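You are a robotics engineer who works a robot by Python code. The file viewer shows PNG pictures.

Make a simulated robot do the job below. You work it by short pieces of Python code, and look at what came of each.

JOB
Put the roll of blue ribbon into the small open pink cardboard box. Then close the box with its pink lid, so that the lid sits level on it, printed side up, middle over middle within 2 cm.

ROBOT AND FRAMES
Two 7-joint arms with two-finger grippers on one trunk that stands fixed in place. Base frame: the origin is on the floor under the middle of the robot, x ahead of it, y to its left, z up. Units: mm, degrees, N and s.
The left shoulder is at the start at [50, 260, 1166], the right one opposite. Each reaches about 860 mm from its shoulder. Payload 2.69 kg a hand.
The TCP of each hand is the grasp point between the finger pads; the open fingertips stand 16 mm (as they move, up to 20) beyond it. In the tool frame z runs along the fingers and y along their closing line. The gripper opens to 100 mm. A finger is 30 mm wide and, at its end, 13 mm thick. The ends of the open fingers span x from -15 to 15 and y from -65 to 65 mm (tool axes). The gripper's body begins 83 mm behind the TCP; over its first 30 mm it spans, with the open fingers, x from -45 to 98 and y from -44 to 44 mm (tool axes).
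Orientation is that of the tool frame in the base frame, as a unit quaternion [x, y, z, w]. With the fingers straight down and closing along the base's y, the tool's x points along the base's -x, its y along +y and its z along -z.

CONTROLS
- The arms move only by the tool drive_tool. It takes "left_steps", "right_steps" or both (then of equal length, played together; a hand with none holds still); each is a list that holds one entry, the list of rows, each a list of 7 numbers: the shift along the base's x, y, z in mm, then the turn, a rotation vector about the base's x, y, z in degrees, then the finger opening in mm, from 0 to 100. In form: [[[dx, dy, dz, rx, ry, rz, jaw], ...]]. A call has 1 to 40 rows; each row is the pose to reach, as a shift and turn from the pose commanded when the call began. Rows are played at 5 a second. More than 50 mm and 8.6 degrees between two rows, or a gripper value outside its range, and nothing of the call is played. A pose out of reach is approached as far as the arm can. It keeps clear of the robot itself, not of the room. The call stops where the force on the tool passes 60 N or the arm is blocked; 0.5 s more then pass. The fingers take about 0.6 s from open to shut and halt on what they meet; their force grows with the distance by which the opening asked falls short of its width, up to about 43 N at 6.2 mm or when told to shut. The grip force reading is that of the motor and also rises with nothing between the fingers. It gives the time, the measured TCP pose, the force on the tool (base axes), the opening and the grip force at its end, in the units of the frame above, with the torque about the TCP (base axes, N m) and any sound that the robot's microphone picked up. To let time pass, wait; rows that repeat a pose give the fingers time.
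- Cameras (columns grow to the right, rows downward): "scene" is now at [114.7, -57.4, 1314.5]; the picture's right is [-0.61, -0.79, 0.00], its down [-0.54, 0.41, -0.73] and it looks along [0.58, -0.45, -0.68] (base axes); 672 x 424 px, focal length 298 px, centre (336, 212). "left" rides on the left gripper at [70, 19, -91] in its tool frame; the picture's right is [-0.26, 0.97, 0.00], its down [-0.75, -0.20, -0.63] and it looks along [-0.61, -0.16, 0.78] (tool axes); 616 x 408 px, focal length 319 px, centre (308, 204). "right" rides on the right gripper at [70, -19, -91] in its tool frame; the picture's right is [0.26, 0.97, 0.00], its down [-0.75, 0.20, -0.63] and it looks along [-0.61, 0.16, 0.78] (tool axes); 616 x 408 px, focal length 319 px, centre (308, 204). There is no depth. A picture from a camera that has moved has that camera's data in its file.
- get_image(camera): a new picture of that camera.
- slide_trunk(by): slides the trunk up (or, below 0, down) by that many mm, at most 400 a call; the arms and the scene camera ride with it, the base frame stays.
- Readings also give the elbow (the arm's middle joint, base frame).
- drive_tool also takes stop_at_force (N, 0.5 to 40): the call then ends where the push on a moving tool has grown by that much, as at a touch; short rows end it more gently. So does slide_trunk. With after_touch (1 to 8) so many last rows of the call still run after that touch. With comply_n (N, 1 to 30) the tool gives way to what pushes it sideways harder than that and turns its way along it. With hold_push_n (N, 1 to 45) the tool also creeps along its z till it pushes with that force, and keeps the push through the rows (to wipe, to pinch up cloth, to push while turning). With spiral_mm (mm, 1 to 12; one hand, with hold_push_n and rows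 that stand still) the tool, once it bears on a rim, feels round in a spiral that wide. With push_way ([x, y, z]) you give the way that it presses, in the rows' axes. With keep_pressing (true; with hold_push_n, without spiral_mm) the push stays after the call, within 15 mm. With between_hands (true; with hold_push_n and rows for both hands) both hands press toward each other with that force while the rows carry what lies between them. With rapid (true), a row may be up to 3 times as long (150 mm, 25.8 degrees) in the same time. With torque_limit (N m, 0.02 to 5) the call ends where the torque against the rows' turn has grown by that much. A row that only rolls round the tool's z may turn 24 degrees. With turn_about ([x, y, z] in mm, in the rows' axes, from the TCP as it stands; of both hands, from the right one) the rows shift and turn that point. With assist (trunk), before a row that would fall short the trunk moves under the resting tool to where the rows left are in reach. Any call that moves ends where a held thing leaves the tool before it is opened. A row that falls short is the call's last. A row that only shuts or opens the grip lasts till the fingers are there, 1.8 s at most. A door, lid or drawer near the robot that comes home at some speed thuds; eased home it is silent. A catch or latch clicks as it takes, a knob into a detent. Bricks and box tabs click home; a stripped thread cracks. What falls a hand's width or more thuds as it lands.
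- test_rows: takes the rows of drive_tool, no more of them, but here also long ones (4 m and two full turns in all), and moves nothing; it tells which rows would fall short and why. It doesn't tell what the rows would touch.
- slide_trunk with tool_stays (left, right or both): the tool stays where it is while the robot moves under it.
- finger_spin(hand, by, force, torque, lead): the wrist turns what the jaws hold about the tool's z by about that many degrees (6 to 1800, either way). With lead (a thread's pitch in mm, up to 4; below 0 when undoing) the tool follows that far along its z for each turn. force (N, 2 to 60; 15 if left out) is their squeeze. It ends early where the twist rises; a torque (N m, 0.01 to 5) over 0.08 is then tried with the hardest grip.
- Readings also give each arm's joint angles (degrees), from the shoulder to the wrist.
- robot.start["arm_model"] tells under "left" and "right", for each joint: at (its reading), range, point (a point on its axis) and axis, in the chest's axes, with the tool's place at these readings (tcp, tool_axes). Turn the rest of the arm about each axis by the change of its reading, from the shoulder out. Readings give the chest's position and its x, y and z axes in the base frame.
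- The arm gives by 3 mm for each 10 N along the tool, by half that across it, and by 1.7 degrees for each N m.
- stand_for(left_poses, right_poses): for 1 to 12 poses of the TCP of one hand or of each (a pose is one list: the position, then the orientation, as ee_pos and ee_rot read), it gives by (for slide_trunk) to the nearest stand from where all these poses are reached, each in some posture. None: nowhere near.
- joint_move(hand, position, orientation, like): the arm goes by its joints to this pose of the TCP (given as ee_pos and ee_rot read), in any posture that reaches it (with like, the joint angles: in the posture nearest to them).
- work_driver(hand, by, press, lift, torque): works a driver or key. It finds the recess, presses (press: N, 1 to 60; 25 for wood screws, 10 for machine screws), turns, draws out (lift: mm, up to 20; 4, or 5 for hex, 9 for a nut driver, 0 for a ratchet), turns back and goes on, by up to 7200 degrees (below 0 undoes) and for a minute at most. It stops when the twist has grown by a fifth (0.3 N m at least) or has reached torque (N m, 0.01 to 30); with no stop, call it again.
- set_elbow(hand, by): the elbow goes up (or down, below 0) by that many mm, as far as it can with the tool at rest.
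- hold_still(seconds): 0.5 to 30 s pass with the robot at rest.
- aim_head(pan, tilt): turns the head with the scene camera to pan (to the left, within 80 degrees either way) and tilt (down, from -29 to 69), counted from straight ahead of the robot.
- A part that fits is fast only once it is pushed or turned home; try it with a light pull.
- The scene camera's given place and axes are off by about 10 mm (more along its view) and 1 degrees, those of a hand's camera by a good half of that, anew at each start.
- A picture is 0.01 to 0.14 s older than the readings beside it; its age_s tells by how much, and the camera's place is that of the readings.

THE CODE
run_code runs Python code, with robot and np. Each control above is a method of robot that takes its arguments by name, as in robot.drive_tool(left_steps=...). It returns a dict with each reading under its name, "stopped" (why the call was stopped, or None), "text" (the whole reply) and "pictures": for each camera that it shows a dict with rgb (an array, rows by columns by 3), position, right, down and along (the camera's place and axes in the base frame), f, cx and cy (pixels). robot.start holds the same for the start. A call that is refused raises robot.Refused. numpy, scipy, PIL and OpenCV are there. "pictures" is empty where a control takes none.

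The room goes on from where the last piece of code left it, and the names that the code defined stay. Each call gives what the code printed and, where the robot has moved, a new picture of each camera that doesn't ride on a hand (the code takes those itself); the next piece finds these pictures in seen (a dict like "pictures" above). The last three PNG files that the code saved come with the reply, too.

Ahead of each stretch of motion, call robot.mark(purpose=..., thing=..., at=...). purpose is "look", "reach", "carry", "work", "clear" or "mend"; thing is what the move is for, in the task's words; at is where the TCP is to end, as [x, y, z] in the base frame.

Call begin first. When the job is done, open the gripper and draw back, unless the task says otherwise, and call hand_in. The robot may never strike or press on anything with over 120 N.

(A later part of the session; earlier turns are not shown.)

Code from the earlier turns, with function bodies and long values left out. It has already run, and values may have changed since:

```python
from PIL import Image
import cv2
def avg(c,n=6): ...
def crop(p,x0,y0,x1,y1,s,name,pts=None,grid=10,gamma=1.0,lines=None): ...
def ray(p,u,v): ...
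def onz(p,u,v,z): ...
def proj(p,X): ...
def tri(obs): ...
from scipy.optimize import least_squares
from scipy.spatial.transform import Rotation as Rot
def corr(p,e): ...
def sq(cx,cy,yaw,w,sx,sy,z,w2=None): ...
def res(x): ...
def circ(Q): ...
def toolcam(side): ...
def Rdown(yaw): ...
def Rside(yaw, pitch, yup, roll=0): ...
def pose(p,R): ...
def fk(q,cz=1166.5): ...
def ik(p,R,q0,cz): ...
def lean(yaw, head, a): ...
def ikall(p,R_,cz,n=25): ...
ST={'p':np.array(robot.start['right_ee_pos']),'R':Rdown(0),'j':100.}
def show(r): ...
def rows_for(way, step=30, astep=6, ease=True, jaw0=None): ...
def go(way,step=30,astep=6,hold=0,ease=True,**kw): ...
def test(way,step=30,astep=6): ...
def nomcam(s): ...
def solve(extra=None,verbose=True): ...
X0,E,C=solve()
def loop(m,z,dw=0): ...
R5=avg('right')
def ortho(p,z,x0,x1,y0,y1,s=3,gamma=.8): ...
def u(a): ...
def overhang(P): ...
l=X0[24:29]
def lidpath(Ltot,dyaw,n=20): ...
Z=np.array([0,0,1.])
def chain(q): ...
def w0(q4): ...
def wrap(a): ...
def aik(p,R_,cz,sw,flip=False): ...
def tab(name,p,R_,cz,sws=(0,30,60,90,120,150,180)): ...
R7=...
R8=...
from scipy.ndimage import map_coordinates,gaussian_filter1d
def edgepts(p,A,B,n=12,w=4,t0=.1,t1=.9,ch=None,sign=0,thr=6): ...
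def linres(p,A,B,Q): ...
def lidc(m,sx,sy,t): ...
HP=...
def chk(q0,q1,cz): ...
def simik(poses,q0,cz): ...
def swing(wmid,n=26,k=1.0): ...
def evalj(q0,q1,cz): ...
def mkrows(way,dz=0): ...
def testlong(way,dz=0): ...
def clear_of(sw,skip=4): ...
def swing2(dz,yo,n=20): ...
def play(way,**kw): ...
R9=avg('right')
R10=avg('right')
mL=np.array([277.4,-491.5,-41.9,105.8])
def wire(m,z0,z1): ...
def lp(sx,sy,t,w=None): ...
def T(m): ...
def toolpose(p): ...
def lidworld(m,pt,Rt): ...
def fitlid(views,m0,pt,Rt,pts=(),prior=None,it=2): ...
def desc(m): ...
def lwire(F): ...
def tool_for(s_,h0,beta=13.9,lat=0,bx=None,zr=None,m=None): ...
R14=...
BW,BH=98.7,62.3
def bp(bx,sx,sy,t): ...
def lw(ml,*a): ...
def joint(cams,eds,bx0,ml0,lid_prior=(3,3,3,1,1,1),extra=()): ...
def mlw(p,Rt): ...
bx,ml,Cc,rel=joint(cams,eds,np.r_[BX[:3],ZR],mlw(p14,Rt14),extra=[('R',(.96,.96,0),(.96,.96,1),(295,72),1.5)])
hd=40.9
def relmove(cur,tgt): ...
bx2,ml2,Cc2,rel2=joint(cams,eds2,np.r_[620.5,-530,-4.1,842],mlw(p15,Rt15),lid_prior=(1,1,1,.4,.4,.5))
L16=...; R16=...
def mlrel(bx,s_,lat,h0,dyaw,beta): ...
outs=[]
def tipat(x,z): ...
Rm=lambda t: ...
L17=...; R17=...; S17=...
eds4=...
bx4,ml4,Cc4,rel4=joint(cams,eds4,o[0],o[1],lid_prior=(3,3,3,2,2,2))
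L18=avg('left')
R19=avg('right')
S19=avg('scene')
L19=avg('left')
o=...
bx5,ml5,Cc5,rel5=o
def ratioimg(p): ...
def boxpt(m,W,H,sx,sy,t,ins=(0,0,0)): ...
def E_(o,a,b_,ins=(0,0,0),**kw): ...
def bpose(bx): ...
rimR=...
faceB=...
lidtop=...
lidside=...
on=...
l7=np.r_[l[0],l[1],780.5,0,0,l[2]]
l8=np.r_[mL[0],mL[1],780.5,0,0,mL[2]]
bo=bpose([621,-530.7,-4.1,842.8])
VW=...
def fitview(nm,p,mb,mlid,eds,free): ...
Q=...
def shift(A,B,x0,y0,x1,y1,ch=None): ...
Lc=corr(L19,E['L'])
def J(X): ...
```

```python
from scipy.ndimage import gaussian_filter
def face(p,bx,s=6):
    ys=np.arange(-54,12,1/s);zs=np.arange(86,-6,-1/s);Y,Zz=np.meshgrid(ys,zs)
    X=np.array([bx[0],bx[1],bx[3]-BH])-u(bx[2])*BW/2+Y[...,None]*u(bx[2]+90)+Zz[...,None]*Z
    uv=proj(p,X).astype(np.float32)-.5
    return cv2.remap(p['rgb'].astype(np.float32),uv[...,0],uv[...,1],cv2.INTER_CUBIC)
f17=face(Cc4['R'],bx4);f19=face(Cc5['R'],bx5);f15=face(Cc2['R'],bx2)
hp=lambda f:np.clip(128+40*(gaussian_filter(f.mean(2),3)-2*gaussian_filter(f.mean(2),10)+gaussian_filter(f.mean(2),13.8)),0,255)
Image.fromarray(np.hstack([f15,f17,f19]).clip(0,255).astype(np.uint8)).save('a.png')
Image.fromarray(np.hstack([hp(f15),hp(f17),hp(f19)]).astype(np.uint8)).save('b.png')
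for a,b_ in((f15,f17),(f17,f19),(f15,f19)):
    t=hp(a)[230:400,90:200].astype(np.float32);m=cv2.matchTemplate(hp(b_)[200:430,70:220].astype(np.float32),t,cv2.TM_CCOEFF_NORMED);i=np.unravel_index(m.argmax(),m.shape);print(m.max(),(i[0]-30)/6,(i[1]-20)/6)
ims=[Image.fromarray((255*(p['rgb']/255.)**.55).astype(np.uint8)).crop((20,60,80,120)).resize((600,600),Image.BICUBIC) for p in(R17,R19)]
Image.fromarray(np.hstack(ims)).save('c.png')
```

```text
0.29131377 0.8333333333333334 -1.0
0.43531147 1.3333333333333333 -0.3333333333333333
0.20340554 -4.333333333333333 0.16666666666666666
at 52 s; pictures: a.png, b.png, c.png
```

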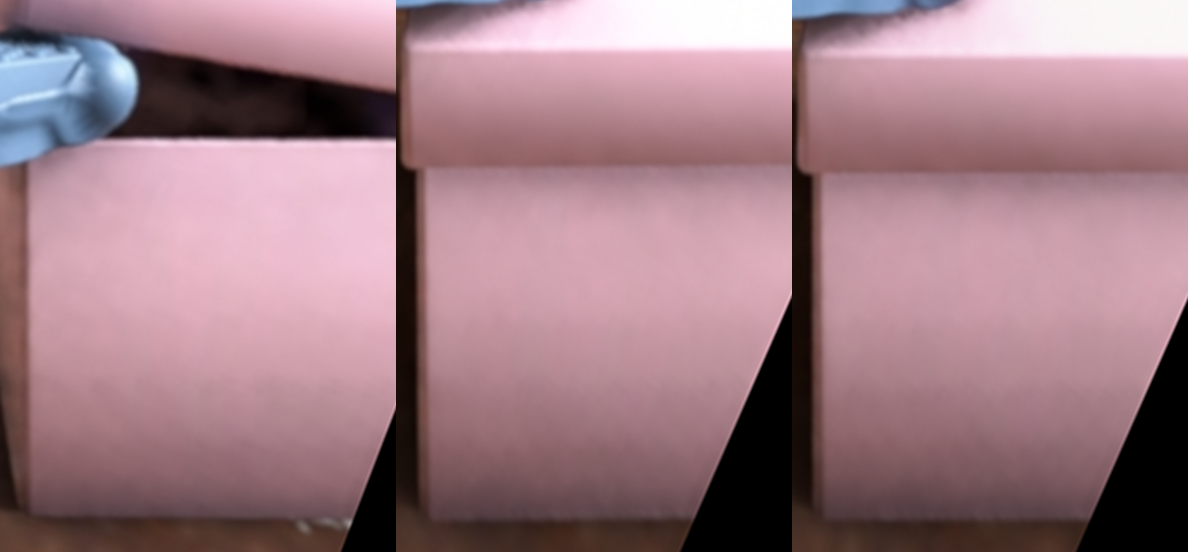

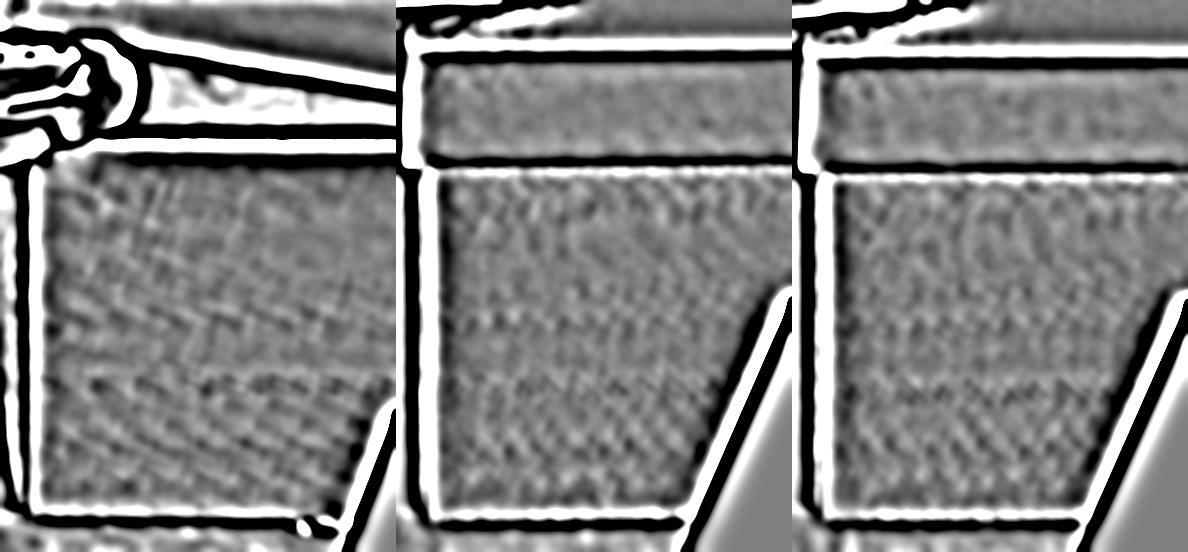

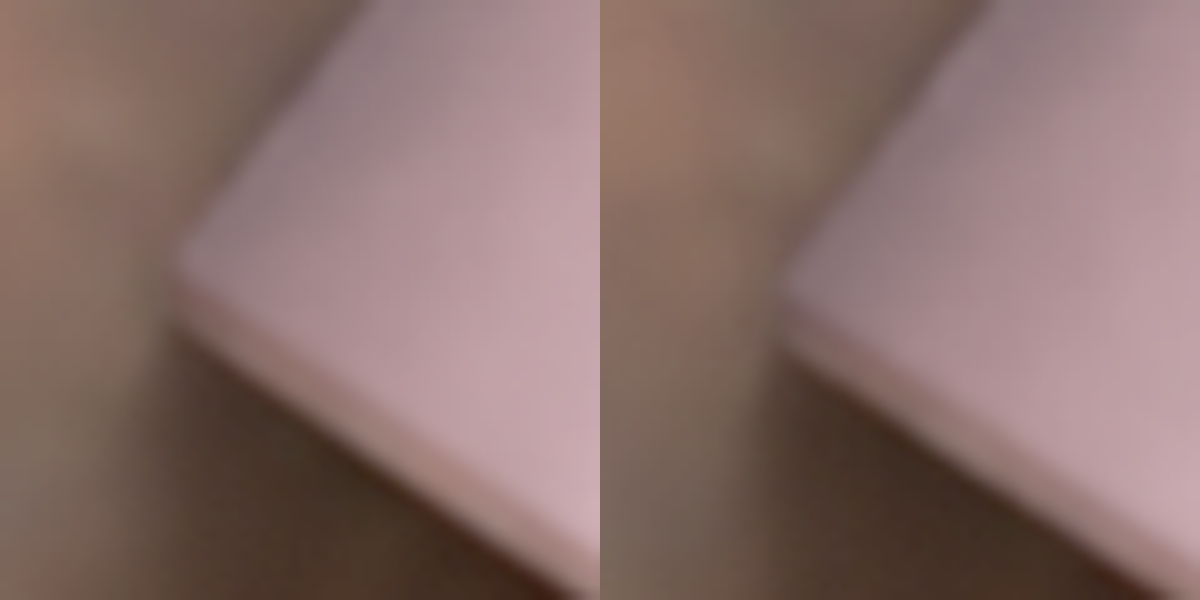

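```python
robot.mark(purpose='clear',thing='pink lid',at=[585,-564,896])
r=robot.drive_tool(right_steps=[[[0,0,z_,0,0,0,25] for z_ in(2.5,5,7.5,10)]]);show(r)
ST['p']=np.array(r['right_ee_pos'])
R20=avg('right');S20=avg('scene');L20=avg('left')
def diffs(A,B):
    bg=(shift(A,B,112,183,134,191)+shift(A,B,50,270,110,288)+shift(A,B,60,160,130,185))/3;print('bg',bg)
    for k,roi,X in(('box D bottom',(85,195,104,206),(565,-578,781)),('box A bottom',(128,194,143,205),(572,-480,784)),('lid D',(63,216,76,225),(561,-582,855)),('lid A',(114,209,128,222),(568,-477,852)),('lid C top',(92,257,103,268),(665,-590,862)),('text',(92,237,128,249),(616,-533,862))):
        d=shift(A,B,*roi,ch=2 if k=='text' else None)-bg;print('   ',k,d,'s,z',np.linalg.solve(J(X)[:,[0,2]],d))
diffs(L19,L20)
cams={'R':corr(R20,E['R']),'S':corr(S20,E['S']),'L':corr(L20,E['L'])}
b0=np.r_[617,-533,-4.2,843.5]
o=joint(cams,eds4,b0,mlrel(b0,1,0,-1,0,1),lid_prior=(3,3,3,3,3,2));o=joint(cams,eds4,o[0],o[1],lid_prior=(3,3,3,3,3,2))
crop(R20,0,0,450,300,3,'a.png',grid=20);crop(S20,320,135,430,225,11,'b.png',gamma=1.5);crop(L20,20,180,170,290,8,'c.png',gamma=1.5)
```

```text
{'stopped': None, 'time_s': 53.1, 'right_ee_pos': [584.3, -562.9, 892.3], 'right_ee_rot': [0.358, 0.787, 0.457, 0.209], 'right_wrist_force': [0.4, 0.1, 4.5], 'right_torque': [-0.05, -0.04, -0.05], 'right_finger_gap': 24.4, 'right_finger_force': 0.0, 'right_joint angles': [80.9, 62.1, -128.0, 44.6, -162.2, -56.4, -23.1], 'right_elbow': [213.3, -546.0, 1162.3], 'chest position': [0.6, -0.4, 1200.4]} []
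bg [-0.41  0.17]
    box D bottom [-0.15 -0.1 ] s,z [-0.33 -0.09]
    box A bottom [-0.08 -0.07] s,z [-0.19 -0.09]
    lid D [-0.58  0.13] s,z [-0.58  0.72]
    lid A [-0.58  0.22] s,z [-0.56  0.97]
    lid C top [-0.55  0.14] s,z [-0.69  0.71]
    text [-0.83  0.36] s,z [-0.83  1.4 ]
   R l (-1, -1, 0) (1, -1, 0) 11 -0.06 1.14
cost 23.1 box [ 615.81 -532.67   -4.26  844.2 ] bias {'R': np.float64(0.8651893602814706), 'S': np.float64(0.35631448219258344), 'L': np.float64(0.1368686759977511)}
s,lat,h0,dyaw,beta,roll [ 1.31 -0.83 -3.18  0.48 -0.21 -0.01] sd [0.24 0.44 0.56 0.28 0.32 0.24]
   R l (-1, -1, 0) (1, -1, 0) 11 -0.09 1.14
cost 21.5 box [ 615.69 -532.6    -4.26  844.57] bias {'R': np.float64(0.9216996991080878), 'S': np.float64(0.38334243970101034), 'L': np.float64(0.154779481617289)}
s,lat,h0,dyaw,beta,roll [ 1.35 -0.9  -3.49  0.46 -0.2  -0.04] sd [0.24 0.44 0.49 0.28 0.32 0.24]
at 53 s; pictures: scene, a.png, b.png, c.png
```

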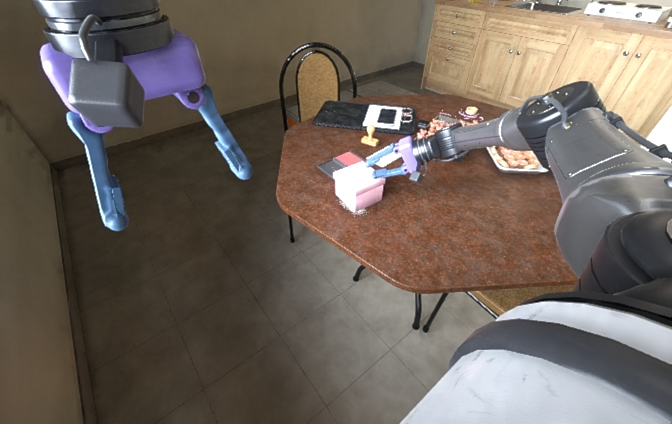

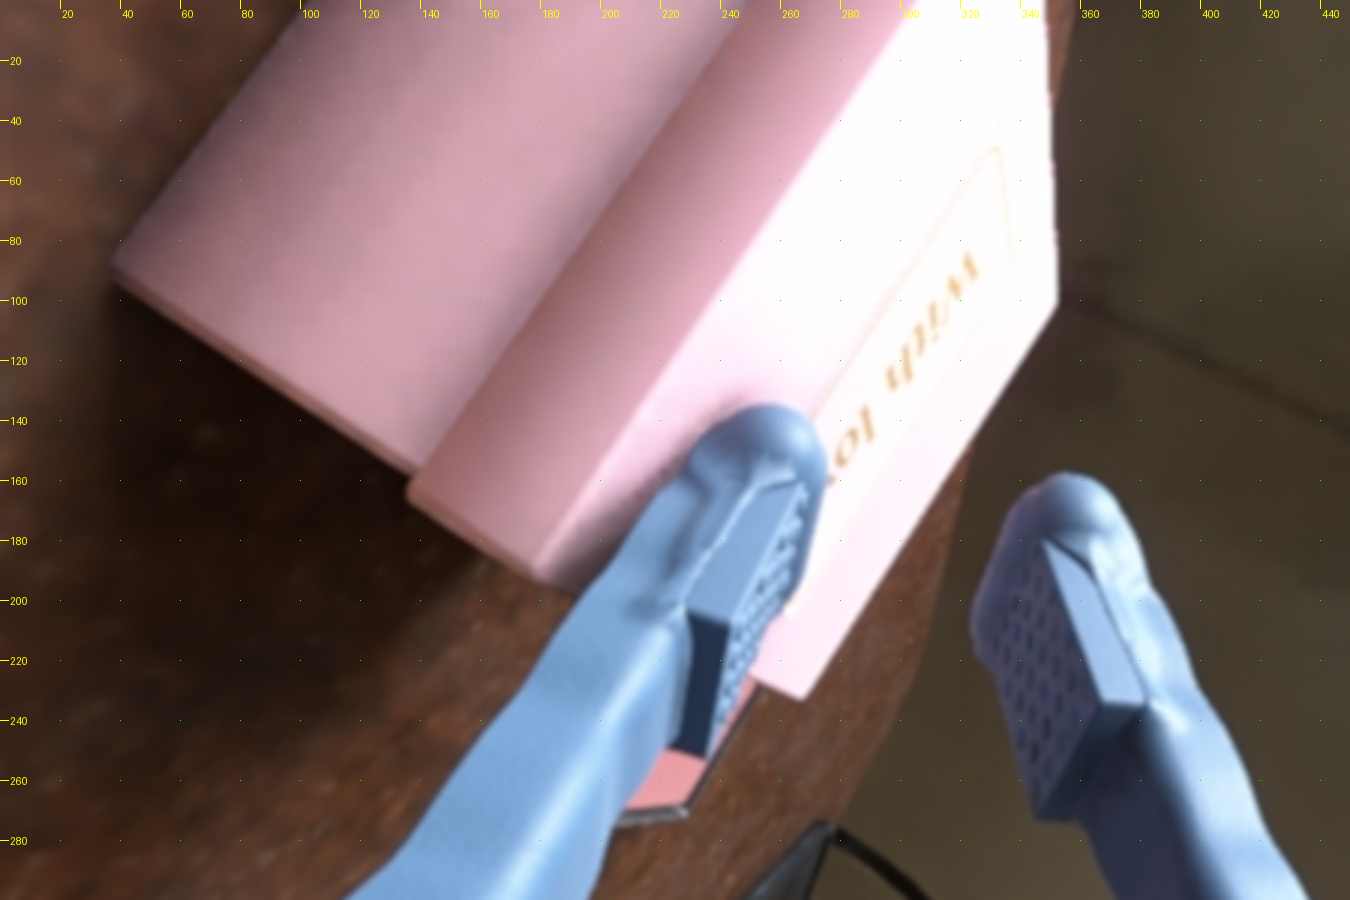

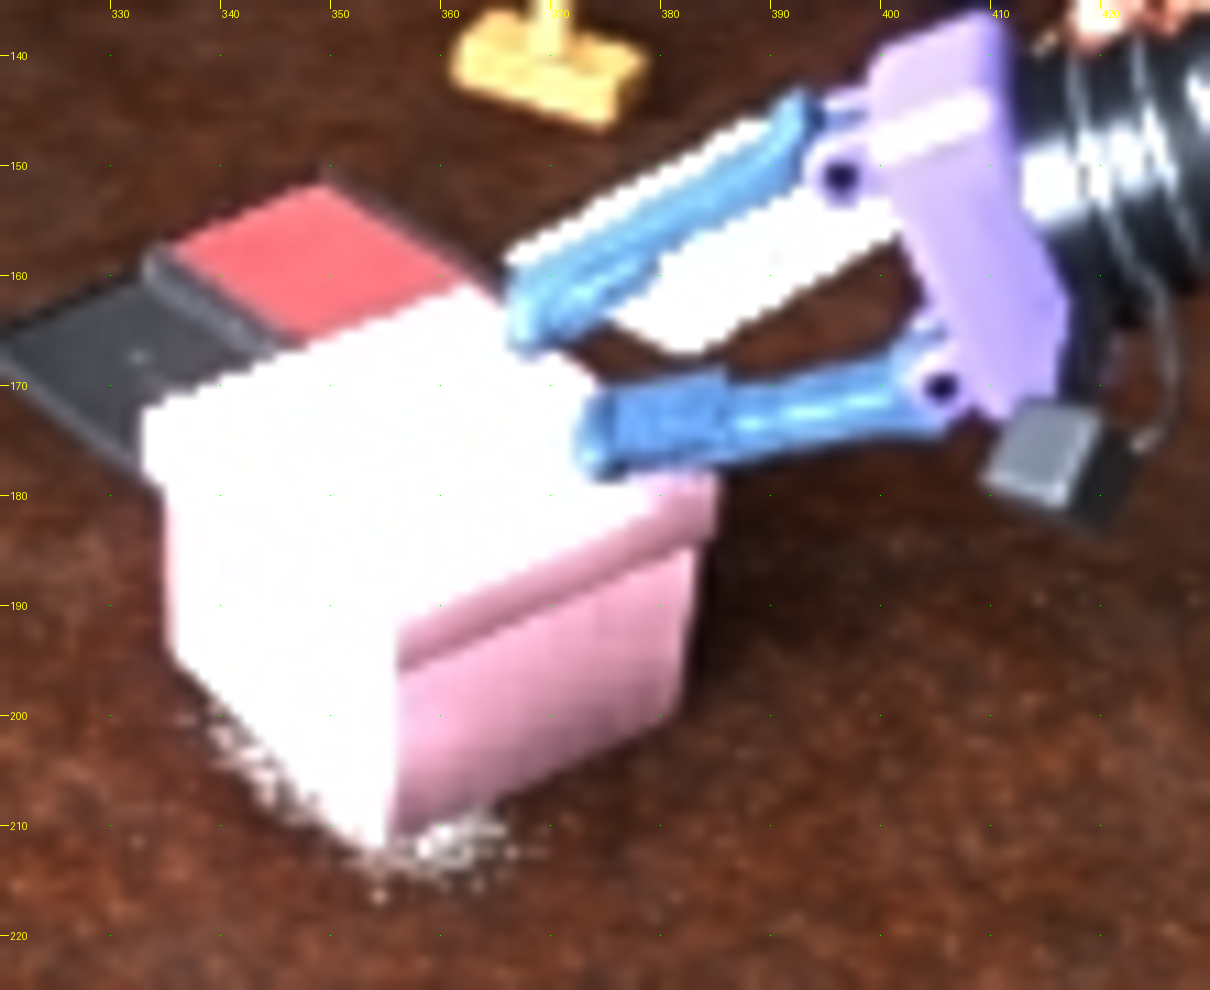

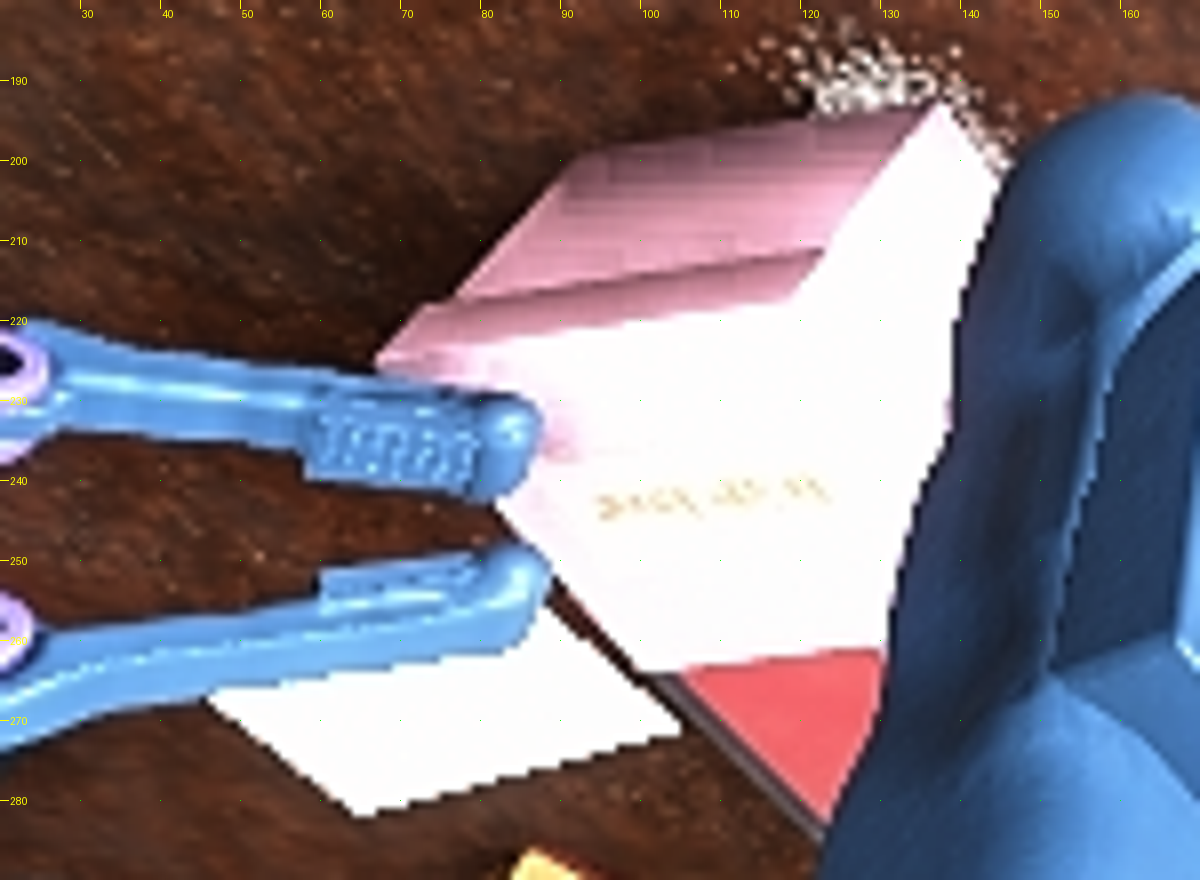

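```python
BC=np.array([616.2,-533.0,842.6])
robot.mark(purpose='mend',thing='pink lid',at=list(map(float,tipat(-70,48))))
rows=[[*map(float,-u(hd)*a+Z*z_),0,0,0,25] for a,z_ in((0,2.5),(0,5.5),(0,9),(1,13),(4,17),(10,21),(19,23.5),(27,24))]
r=robot.drive_tool(right_steps=[rows]);show(r);ST['p']=np.array(r['right_ee_pos'])
R21=avg('right');S21=avg('scene');L21=avg('left')
crop(R21,0,0,450,300,3,'a.png',grid=20);crop(S21,320,135,430,225,11,'b.png',gamma=1.5);crop(L21,20,180,170,290,8,'c.png',gamma=1.5)
```

```text
{'stopped': None, 'time_s': 55.1, 'right_ee_pos': [565.6, -580.9, 912.3], 'right_ee_rot': [0.358, 0.788, 0.456, 0.207], 'right_wrist_force': [0.6, 0.3, 0.0], 'right_torque': [-0.01, 0.02, 0.0], 'right_finger_gap': 24.7, 'right_finger_force': 0.1, 'right_joint angles': [86.5, 66.6, -131.3, 48.4, -165.0, -57.5, -21.8], 'right_elbow': [193.4, -558.7, 1181.4], 'chest position': [0.9, -0.8, 1200.5]} []
at 55 s; pictures: scene, a.png, b.png, c.png
```

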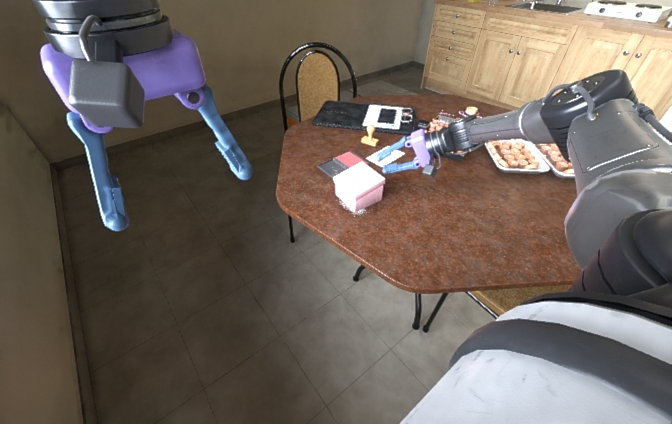

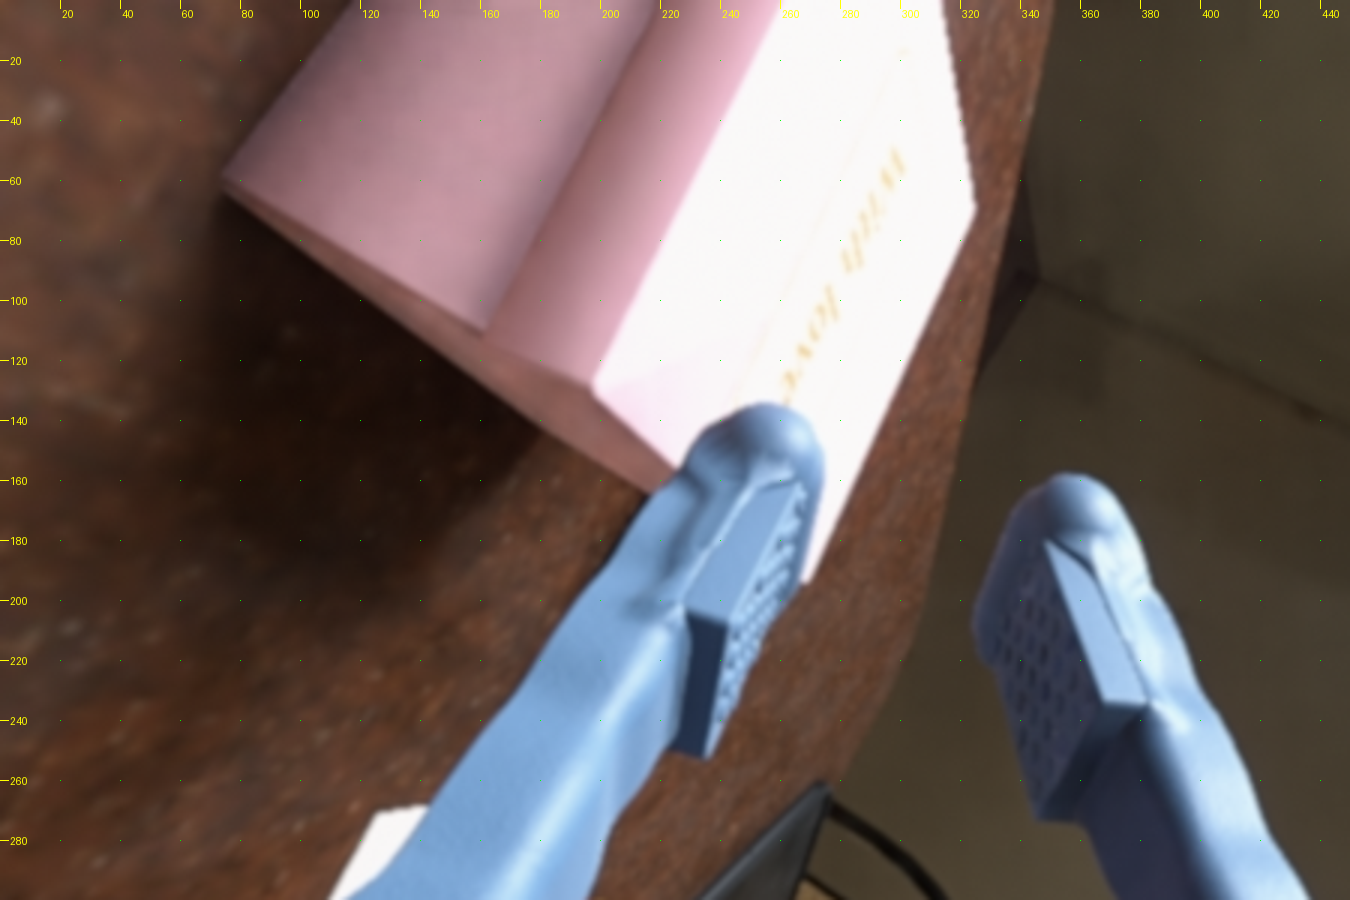

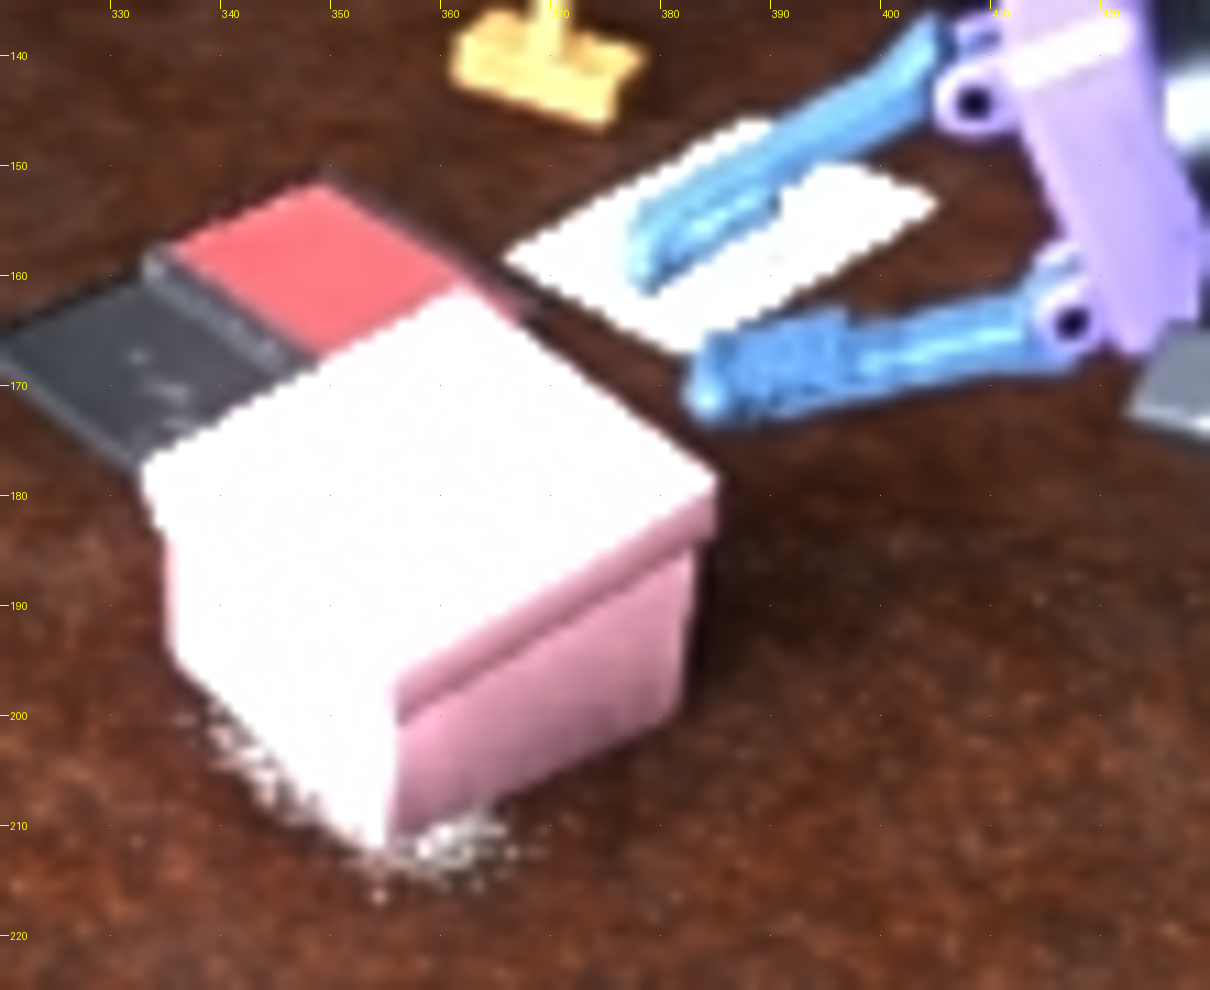

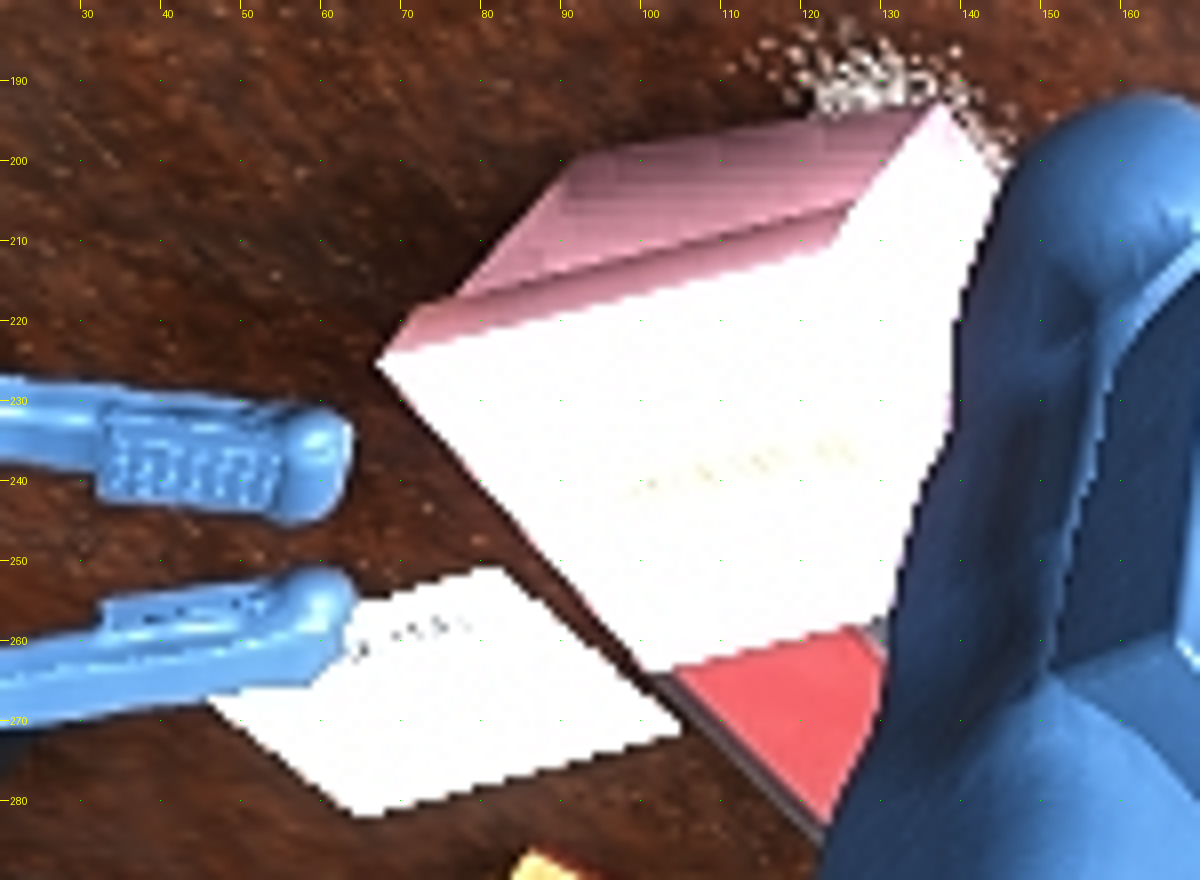

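```python
eds5=[('R','l',(-1,-1,0),(-1,1,0),dict(t0=.05,t1=.5,thr=2)),('R','l',(.975,-1,1),(.975,1,1),dict(t0=.1)),('R','l',(1,.98,1),(-1,.98,1),dict(t1=.45)),('R','l',(1,-.99,.97),(-1,-.99,.97),dict(t0=.72,t1=.92,n=5)),('R','l',(-.985,-1,.96),(-.985,1,.96),dict(t0=.1,t1=.55,thr=2)),('R','l',(-.99,-.99,0),(-.99,-.99,1),dict(t0=.5,t1=.85,thr=2,n=5)),
('R','b',(-1,-1,0),(-1,1,0),dict(t0=.05,t1=.3,thr=2,w=7,ch=[0,0,1])),('R','b',(-.99,-.99,0),(-.99,-.99,1),dict(thr=2,t0=.2,t1=.9,w=3,ch=[0,0,1])),('R','b',(-1,-1,0),(1,-1,0),dict(t0=.3,t1=.9,thr=2,w=3,ch=[1,0,-.6])),('R','b',(.97,-1,0),(.97,-1,1),dict(t0=.1,t1=.6,thr=2,w=3)),
('S','b',(1,1,0),(-1,1,0),dict(t1=.35)),('S','b',(-1,-1,0),(-1,1,0),dict(t1=.5)),('S','b',(-.99,-.99,0),(-.99,-.99,1),dict(t1=.75)),('S','b',(.99,.99,0),(.99,.99,1),dict(t1=.55)),
('S','l',(1,1,1),(1,-1,1),dict(ch=[0,1,0])),('S','l',(1,-1,1),(-1,-1,1),dict(ch=[0,1,0])),('S','l',(.987,.987,0),(.987,.987,1),dict(t0=.3,t1=.7,n=3)),('S','l',(-.987,-.987,0),(-.987,-.987,1),dict(t0=.3,t1=.7,n=3)),('S','l',(-1,-1,0),(-1,1,0),dict(w=1.5)),
('L','b',(-.99,-.99,0),(-.99,-.99,1),dict(t1=.8)),('L','b',(-1,-1,0),(-1,1,0),dict(t1=.5,thr=3)),('L','b',(-.99,.99,0),(-.99,.99,1),dict(ch=[0,1,0],t1=.6)),
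('L','l',(-1,-1,0),(-1,1,0),dict(t0=.2,w=1.5)),('L','l',(1,-1,1),(1,1,1),dict(t0=.07,t1=.45,ch=[0,1,0])),('L','l',(1,-1,1),(-1,-1,1),dict(t0=.04,t1=.95,w=1.5)),('L','l',(-.987,-.987,0),(-.987,-.987,1),dict(t0=.25,t1=.7,n=3)),('L','l',(-.987,.987,0),(-.987,.987,1),dict(t0=.25,t1=.7,n=3,ch=[0,1,0]))]
def boxrel(bx,ml):
    Rb=Rot.from_euler('z',bx[2],degrees=True).inv();o_=np.array([bx[0],bx[1],bx[3]])
    print('lid in box axes: centre',Rb.apply(ml[:3]-o_),'rot',np.degrees((Rb*T(ml)[1]).as_rotvec()));print(np.array([Rb.apply(lw(ml,sx,sy,0)-o_) for sx,sy in((-1,-1),(1,-1),(1,1),(-1,1))]))
cams={'R':corr(R21,E['R']),'S':corr(S21,E['S']),'L':corr(L21,E['L'])}
b0=np.r_[616.5,-533,-4.3,843.5]
m0=np.r_[616.5,-533,835,np.degrees((Rot.from_euler('z',-4.3,degrees=True)*Rot.from_euler('x',-9,degrees=True)).as_rotvec())]
o=joint(cams,eds5,b0,m0,lid_prior=(3,3,3,3,3,2));o=joint(cams,eds5,o[0],o[1],lid_prior=(3,3,3,3,3,2));boxrel(o[0],o[1])
bx6,ml6,Cc6,_=o
W_=lwire(lambda X:T(ml6)[0]+T(ml6)[1].apply(X))+wire([*bx6[:3],BW],bx6[3]-BH,bx6[3])
crop(R21,20,0,370,250,4,'a.png',grid=20,lines=[proj(Cc6['R'],w) for w in W_])
crop(L21,60,185,150,275,12,'c.png',gamma=1.5,lines=[proj(Cc6['L'],w) for w in W_])
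```

```text
R l (1, -0.99, 0.97) (-1, -0.99, 0.97) 5 -0.67 0.05
   R l (-0.99, -0.99, 0) (-0.99, -0.99, 1) 5 -0.59 0.35
cost 24.6 box [ 616.85 -532.71   -4.45  844.12] bias {'R': np.float64(0.8765765806965526), 'S': np.float64(0.369599721491961), 'L': np.float64(0.26111817642590496)}
s,lat,h0,dyaw,beta,roll [ 0.11  0.57 -9.81 -0.13  6.49 -6.57] sd [0.24 0.34 0.55 0.24 0.31 0.27]
   R l (1, -0.99, 0.97) (-1, -0.99, 0.97) 5 -0.66 0.05
   R l (-0.99, -0.99, 0) (-0.99, -0.99, 1) 5 -0.59 0.35
cost 23.2 box [ 616.72 -532.62   -4.41  844.56] bias {'R': np.float64(0.8979158000581039), 'S': np.float64(0.3720640290492417), 'L': np.float64(0.2671906639373232)}
s,lat,h0,dyaw,beta,roll [  0.08   0.46 -10.04  -0.2    6.52  -6.6 ] sd [0.24 0.34 0.52 0.24 0.31 0.27]
lid in box axes: centre [ -0.27   0.39 -10.04] rot [-9.3  -0.07  0.18]
[[-53.01 -51.99  -1.54]
 [ 52.79 -51.65  -1.44]
 [ 52.47  52.76 -18.53]
 [-53.33  52.42 -18.63]]
at 55 s; pictures: a.png, c.png
```

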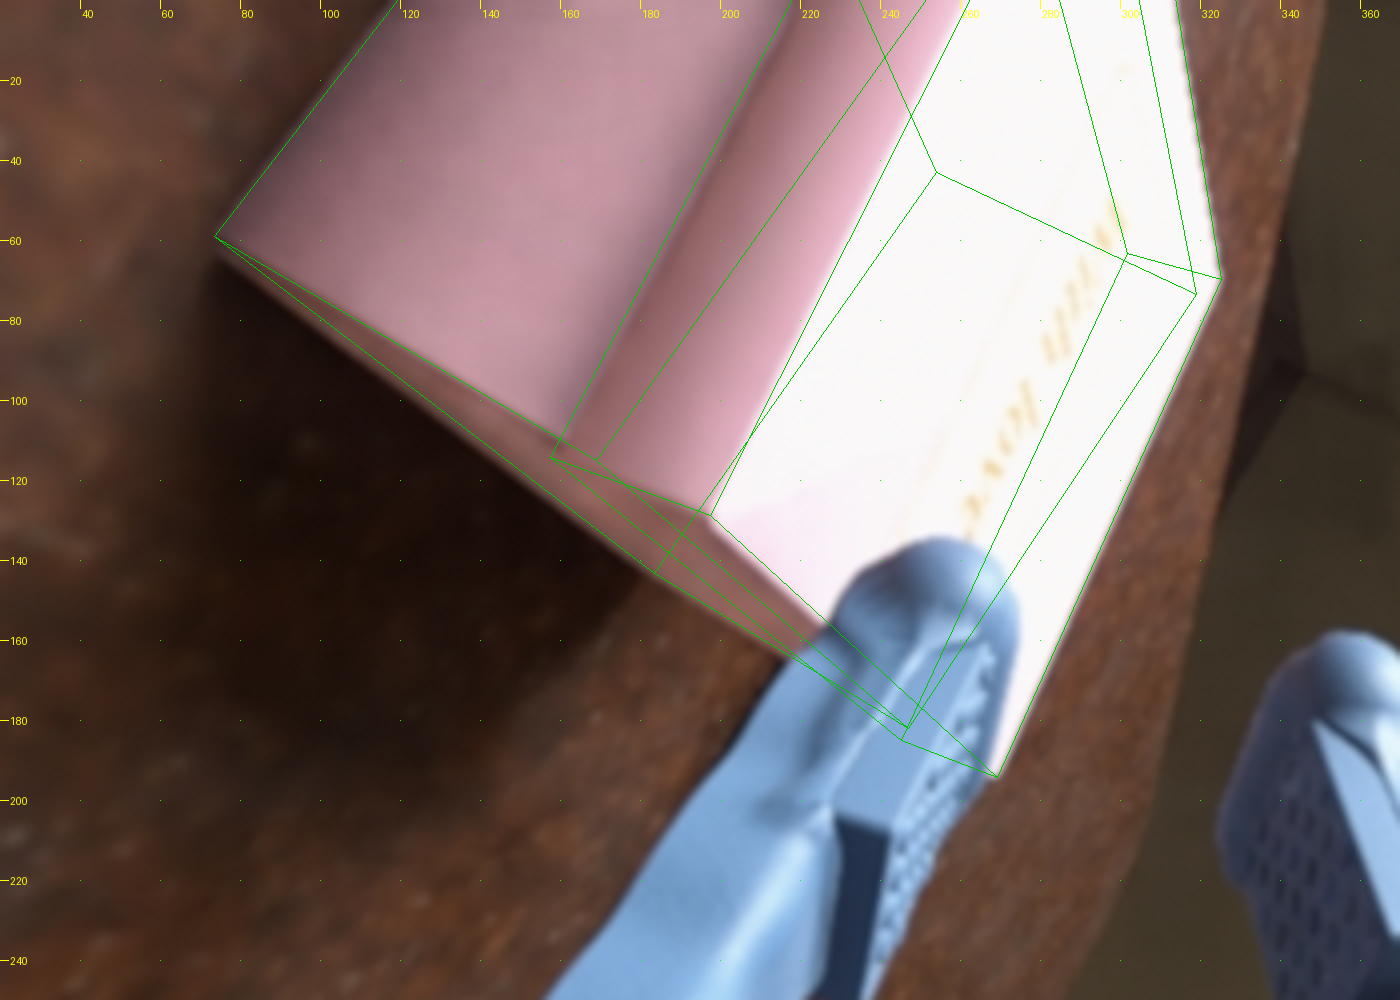

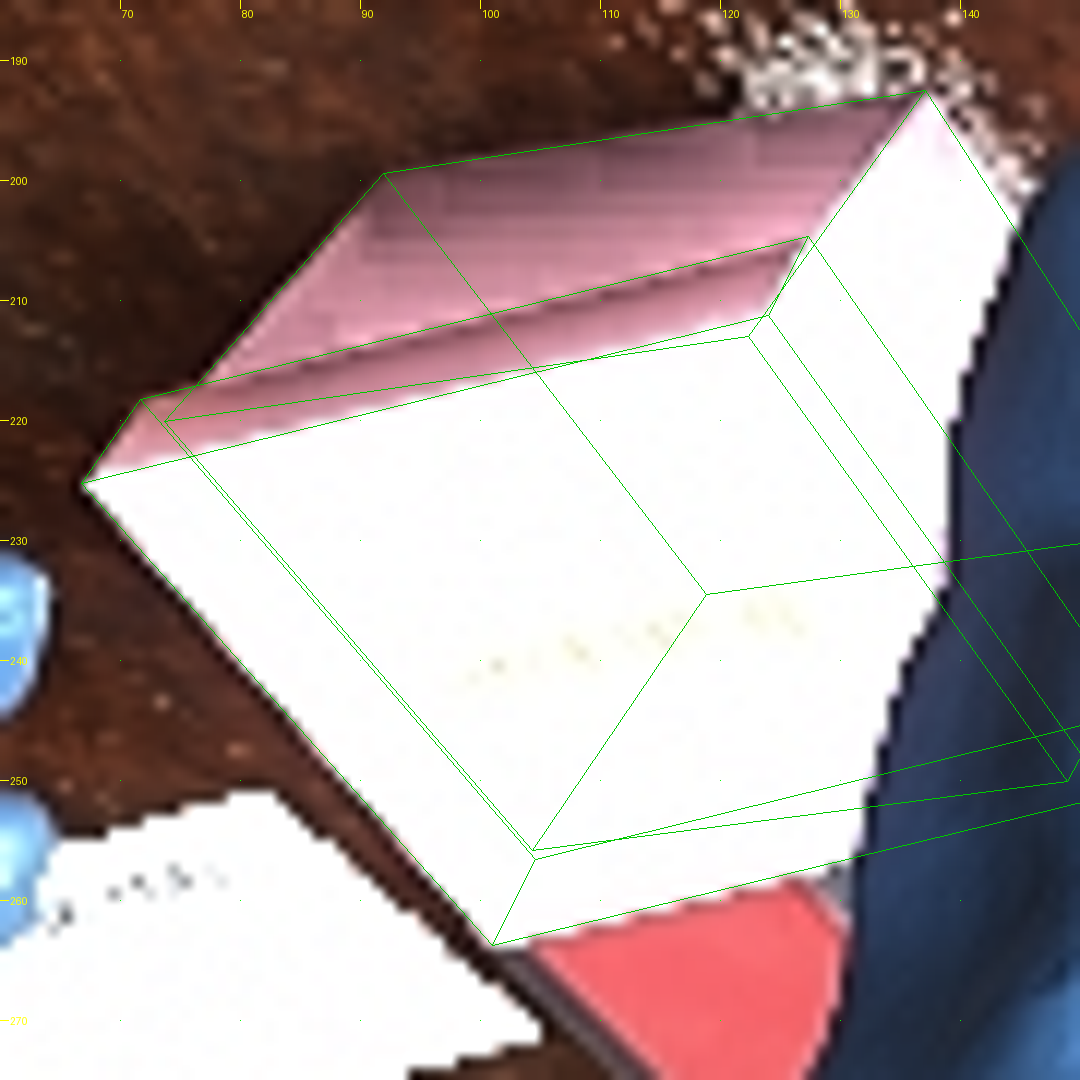

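```python
yb=-4.35;ex,ey=u(yb),u(yb+90)
BC=np.array([616.5,-532.8,842.6])
Rq=Rside(-20,12,1);SPH=np.array([-7.5,-19.8,11.8])
def sphat(x,y,z,R_=None): return BC+ex*x+ey*y+Z*z-(R_ or Rq).apply(SPH)
ST['p']=np.array([564.8,-580.9,912.6])
rv=(Rq*ST['R'].inv()).as_rotvec();R0_=ST['R'];Rm=lambda t:Rot.from_rotvec(rv*t)*R0_
w1=[(sphat(-25,20,44,Rm(.5)),Rm(.5),25),(sphat(-8,70,18,Rm(.9)),Rm(.9),25),(sphat(0,68,-21),Rq,25)]
w2=[(sphat(0,57,-21),Rq,25),(sphat(0,56,-10),Rq,25),(sphat(0,70,-24),Rq,25)]
q=np.array(r['right_joint angles'])
for row in rows_for(w1+w2,step=20,astep=5.5):
    p=ST['p']+row[:3];R_=Rot.from_rotvec(np.radians(row[3:6]))*ST['R'];q,e=ik(p,R_,q,1201)
    W=p+R_.apply(HP[4:]);print(p.round(),q.round(),round(e,1),'body low',W[:,2].min().round())
test(w1+w2,step=20,astep=5.5)
```

```text
[ 567. -571.  913.] [  89.   69. -132.   56. -164.  -50.  -23.] 0.0 body low 905.0
[ 570. -562.  912.] [  90.   71. -131.   62. -163.  -43.  -24.] 0.0 body low 902.0
[ 573. -551.  912.] [  90.   73. -129.   68. -160.  -35.  -26.] 0.0 body low 900.0
[ 576. -539.  912.] [  87.   75. -125.   74. -154.  -27.  -32.] 0.0 body low 897.0
[ 580. -527.  911.] [  81.   77. -117.   80. -143.  -19.  -43.] 0.0 body low 893.0
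[ 584. -513.  910.] [  69.   77. -102.   85. -117.  -12.  -70.] 0.0 body low 889.0
[ 589. -500.  909.] [  75.   76. -111.   89.  -69.  -17. -114.] 0.0 body low 885.0
[ 594. -483.  905.] [  78.   73. -116.   93.  -47.  -27. -132.] 0.0 body low 878.0
[ 600. -467.  898.] [  77.   69. -117.   94.  -36.  -37. -139.] 0.0 body low 869.0
[ 605. -456.  890.] [  75.   64. -117.   94.  -30.  -47. -141.] 0.0 body low 858.0
[ 610. -453.  880.] [  72.   60. -116.   92.  -27.  -54. -140.] 0.0 body low 845.0
[ 615. -454.  856.] [  69.   56. -116.   87.  -27.  -57. -137.] 0.0 body low 820.0
[ 617. -456.  843.] [  67.   54. -115.   84.  -26.  -60. -136.] 0.0 body low 807.0
[ 616. -467.  847.] [  68.   55. -115.   84.  -27.  -58. -135.] 0.0 body low 811.0
[ 616. -465.  853.] [  68.   56. -115.   85.  -26.  -58. -136.] 0.0 body low 817.0
[ 617. -453.  840.] [  67.   53. -115.   84.  -26.  -60. -135.] 0.0 body low 804.0
every row is in reach
at 55 s; pictures: scene
```

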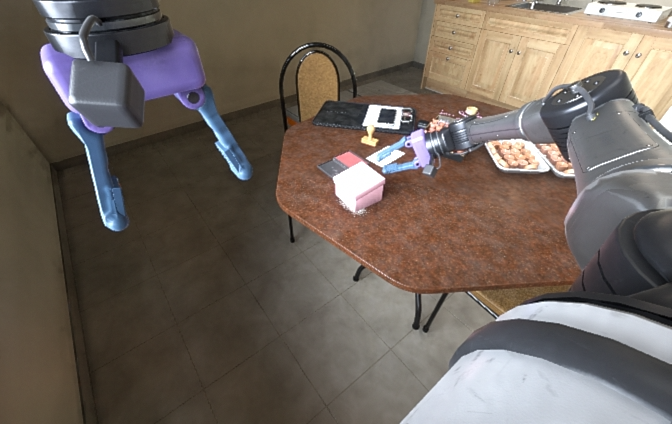

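```python
Rq=Rside(-20,17,1);Ra=Rside(12,15,1);Rb=Rside(-14,16,1)
w1=[(sphat(-25,18,42,Ra),Ra,25),(sphat(-8,70,18,Rb),Rb,25),(sphat(-1,70,-12),Rq,25),(sphat(0,66,-22.5),Rq,25)]
robot.mark(purpose='mend',thing='pink lid',at=list(map(float,sphat(0,56,-12))))
if test(w1,step=18,astep=5.5):
    r=go(w1,step=18,astep=5.5)
    R22=avg('right');S22=avg('scene');L22=avg('left')
    W_=lwire(lambda X:T(ml6)[0]+T(ml6)[1].apply(X)-1.9*Z)+wire([*bx6[:3],BW],BC[2]-BH,BC[2])
    crop(R22,100,60,450,408,3,'a.png',grid=20,lines=[proj(corr(R22,E['R']),w) for w in W_]);crop(S22,300,150,410,240,11,'b.png',gamma=1.5);crop(L22,50,150,200,270,8,'c.png',gamma=1.5)
```

```text
every row is in reach
{'stopped': None, 'time_s': 58.4, 'right_ee_pos': [616.8, -458.6, 841.8], 'right_ee_rot': [0.658, 0.46, 0.345, 0.486], 'right_wrist_force': [0.3, 0.0, 0.6], 'right_torque': [-0.01, 0.01, 0.01], 'right_finger_gap': 24.7, 'right_finger_force': 0.1, 'right_joint angles': [57.2, 57.2, -97.6, 86.0, -23.9, -52.5, -147.4], 'right_elbow': [212.3, -527.4, 1094.2], 'chest position': [0.8, -0.9, 1200.5]} []
at 58 s; pictures: scene, a.png, b.png, c.png
```

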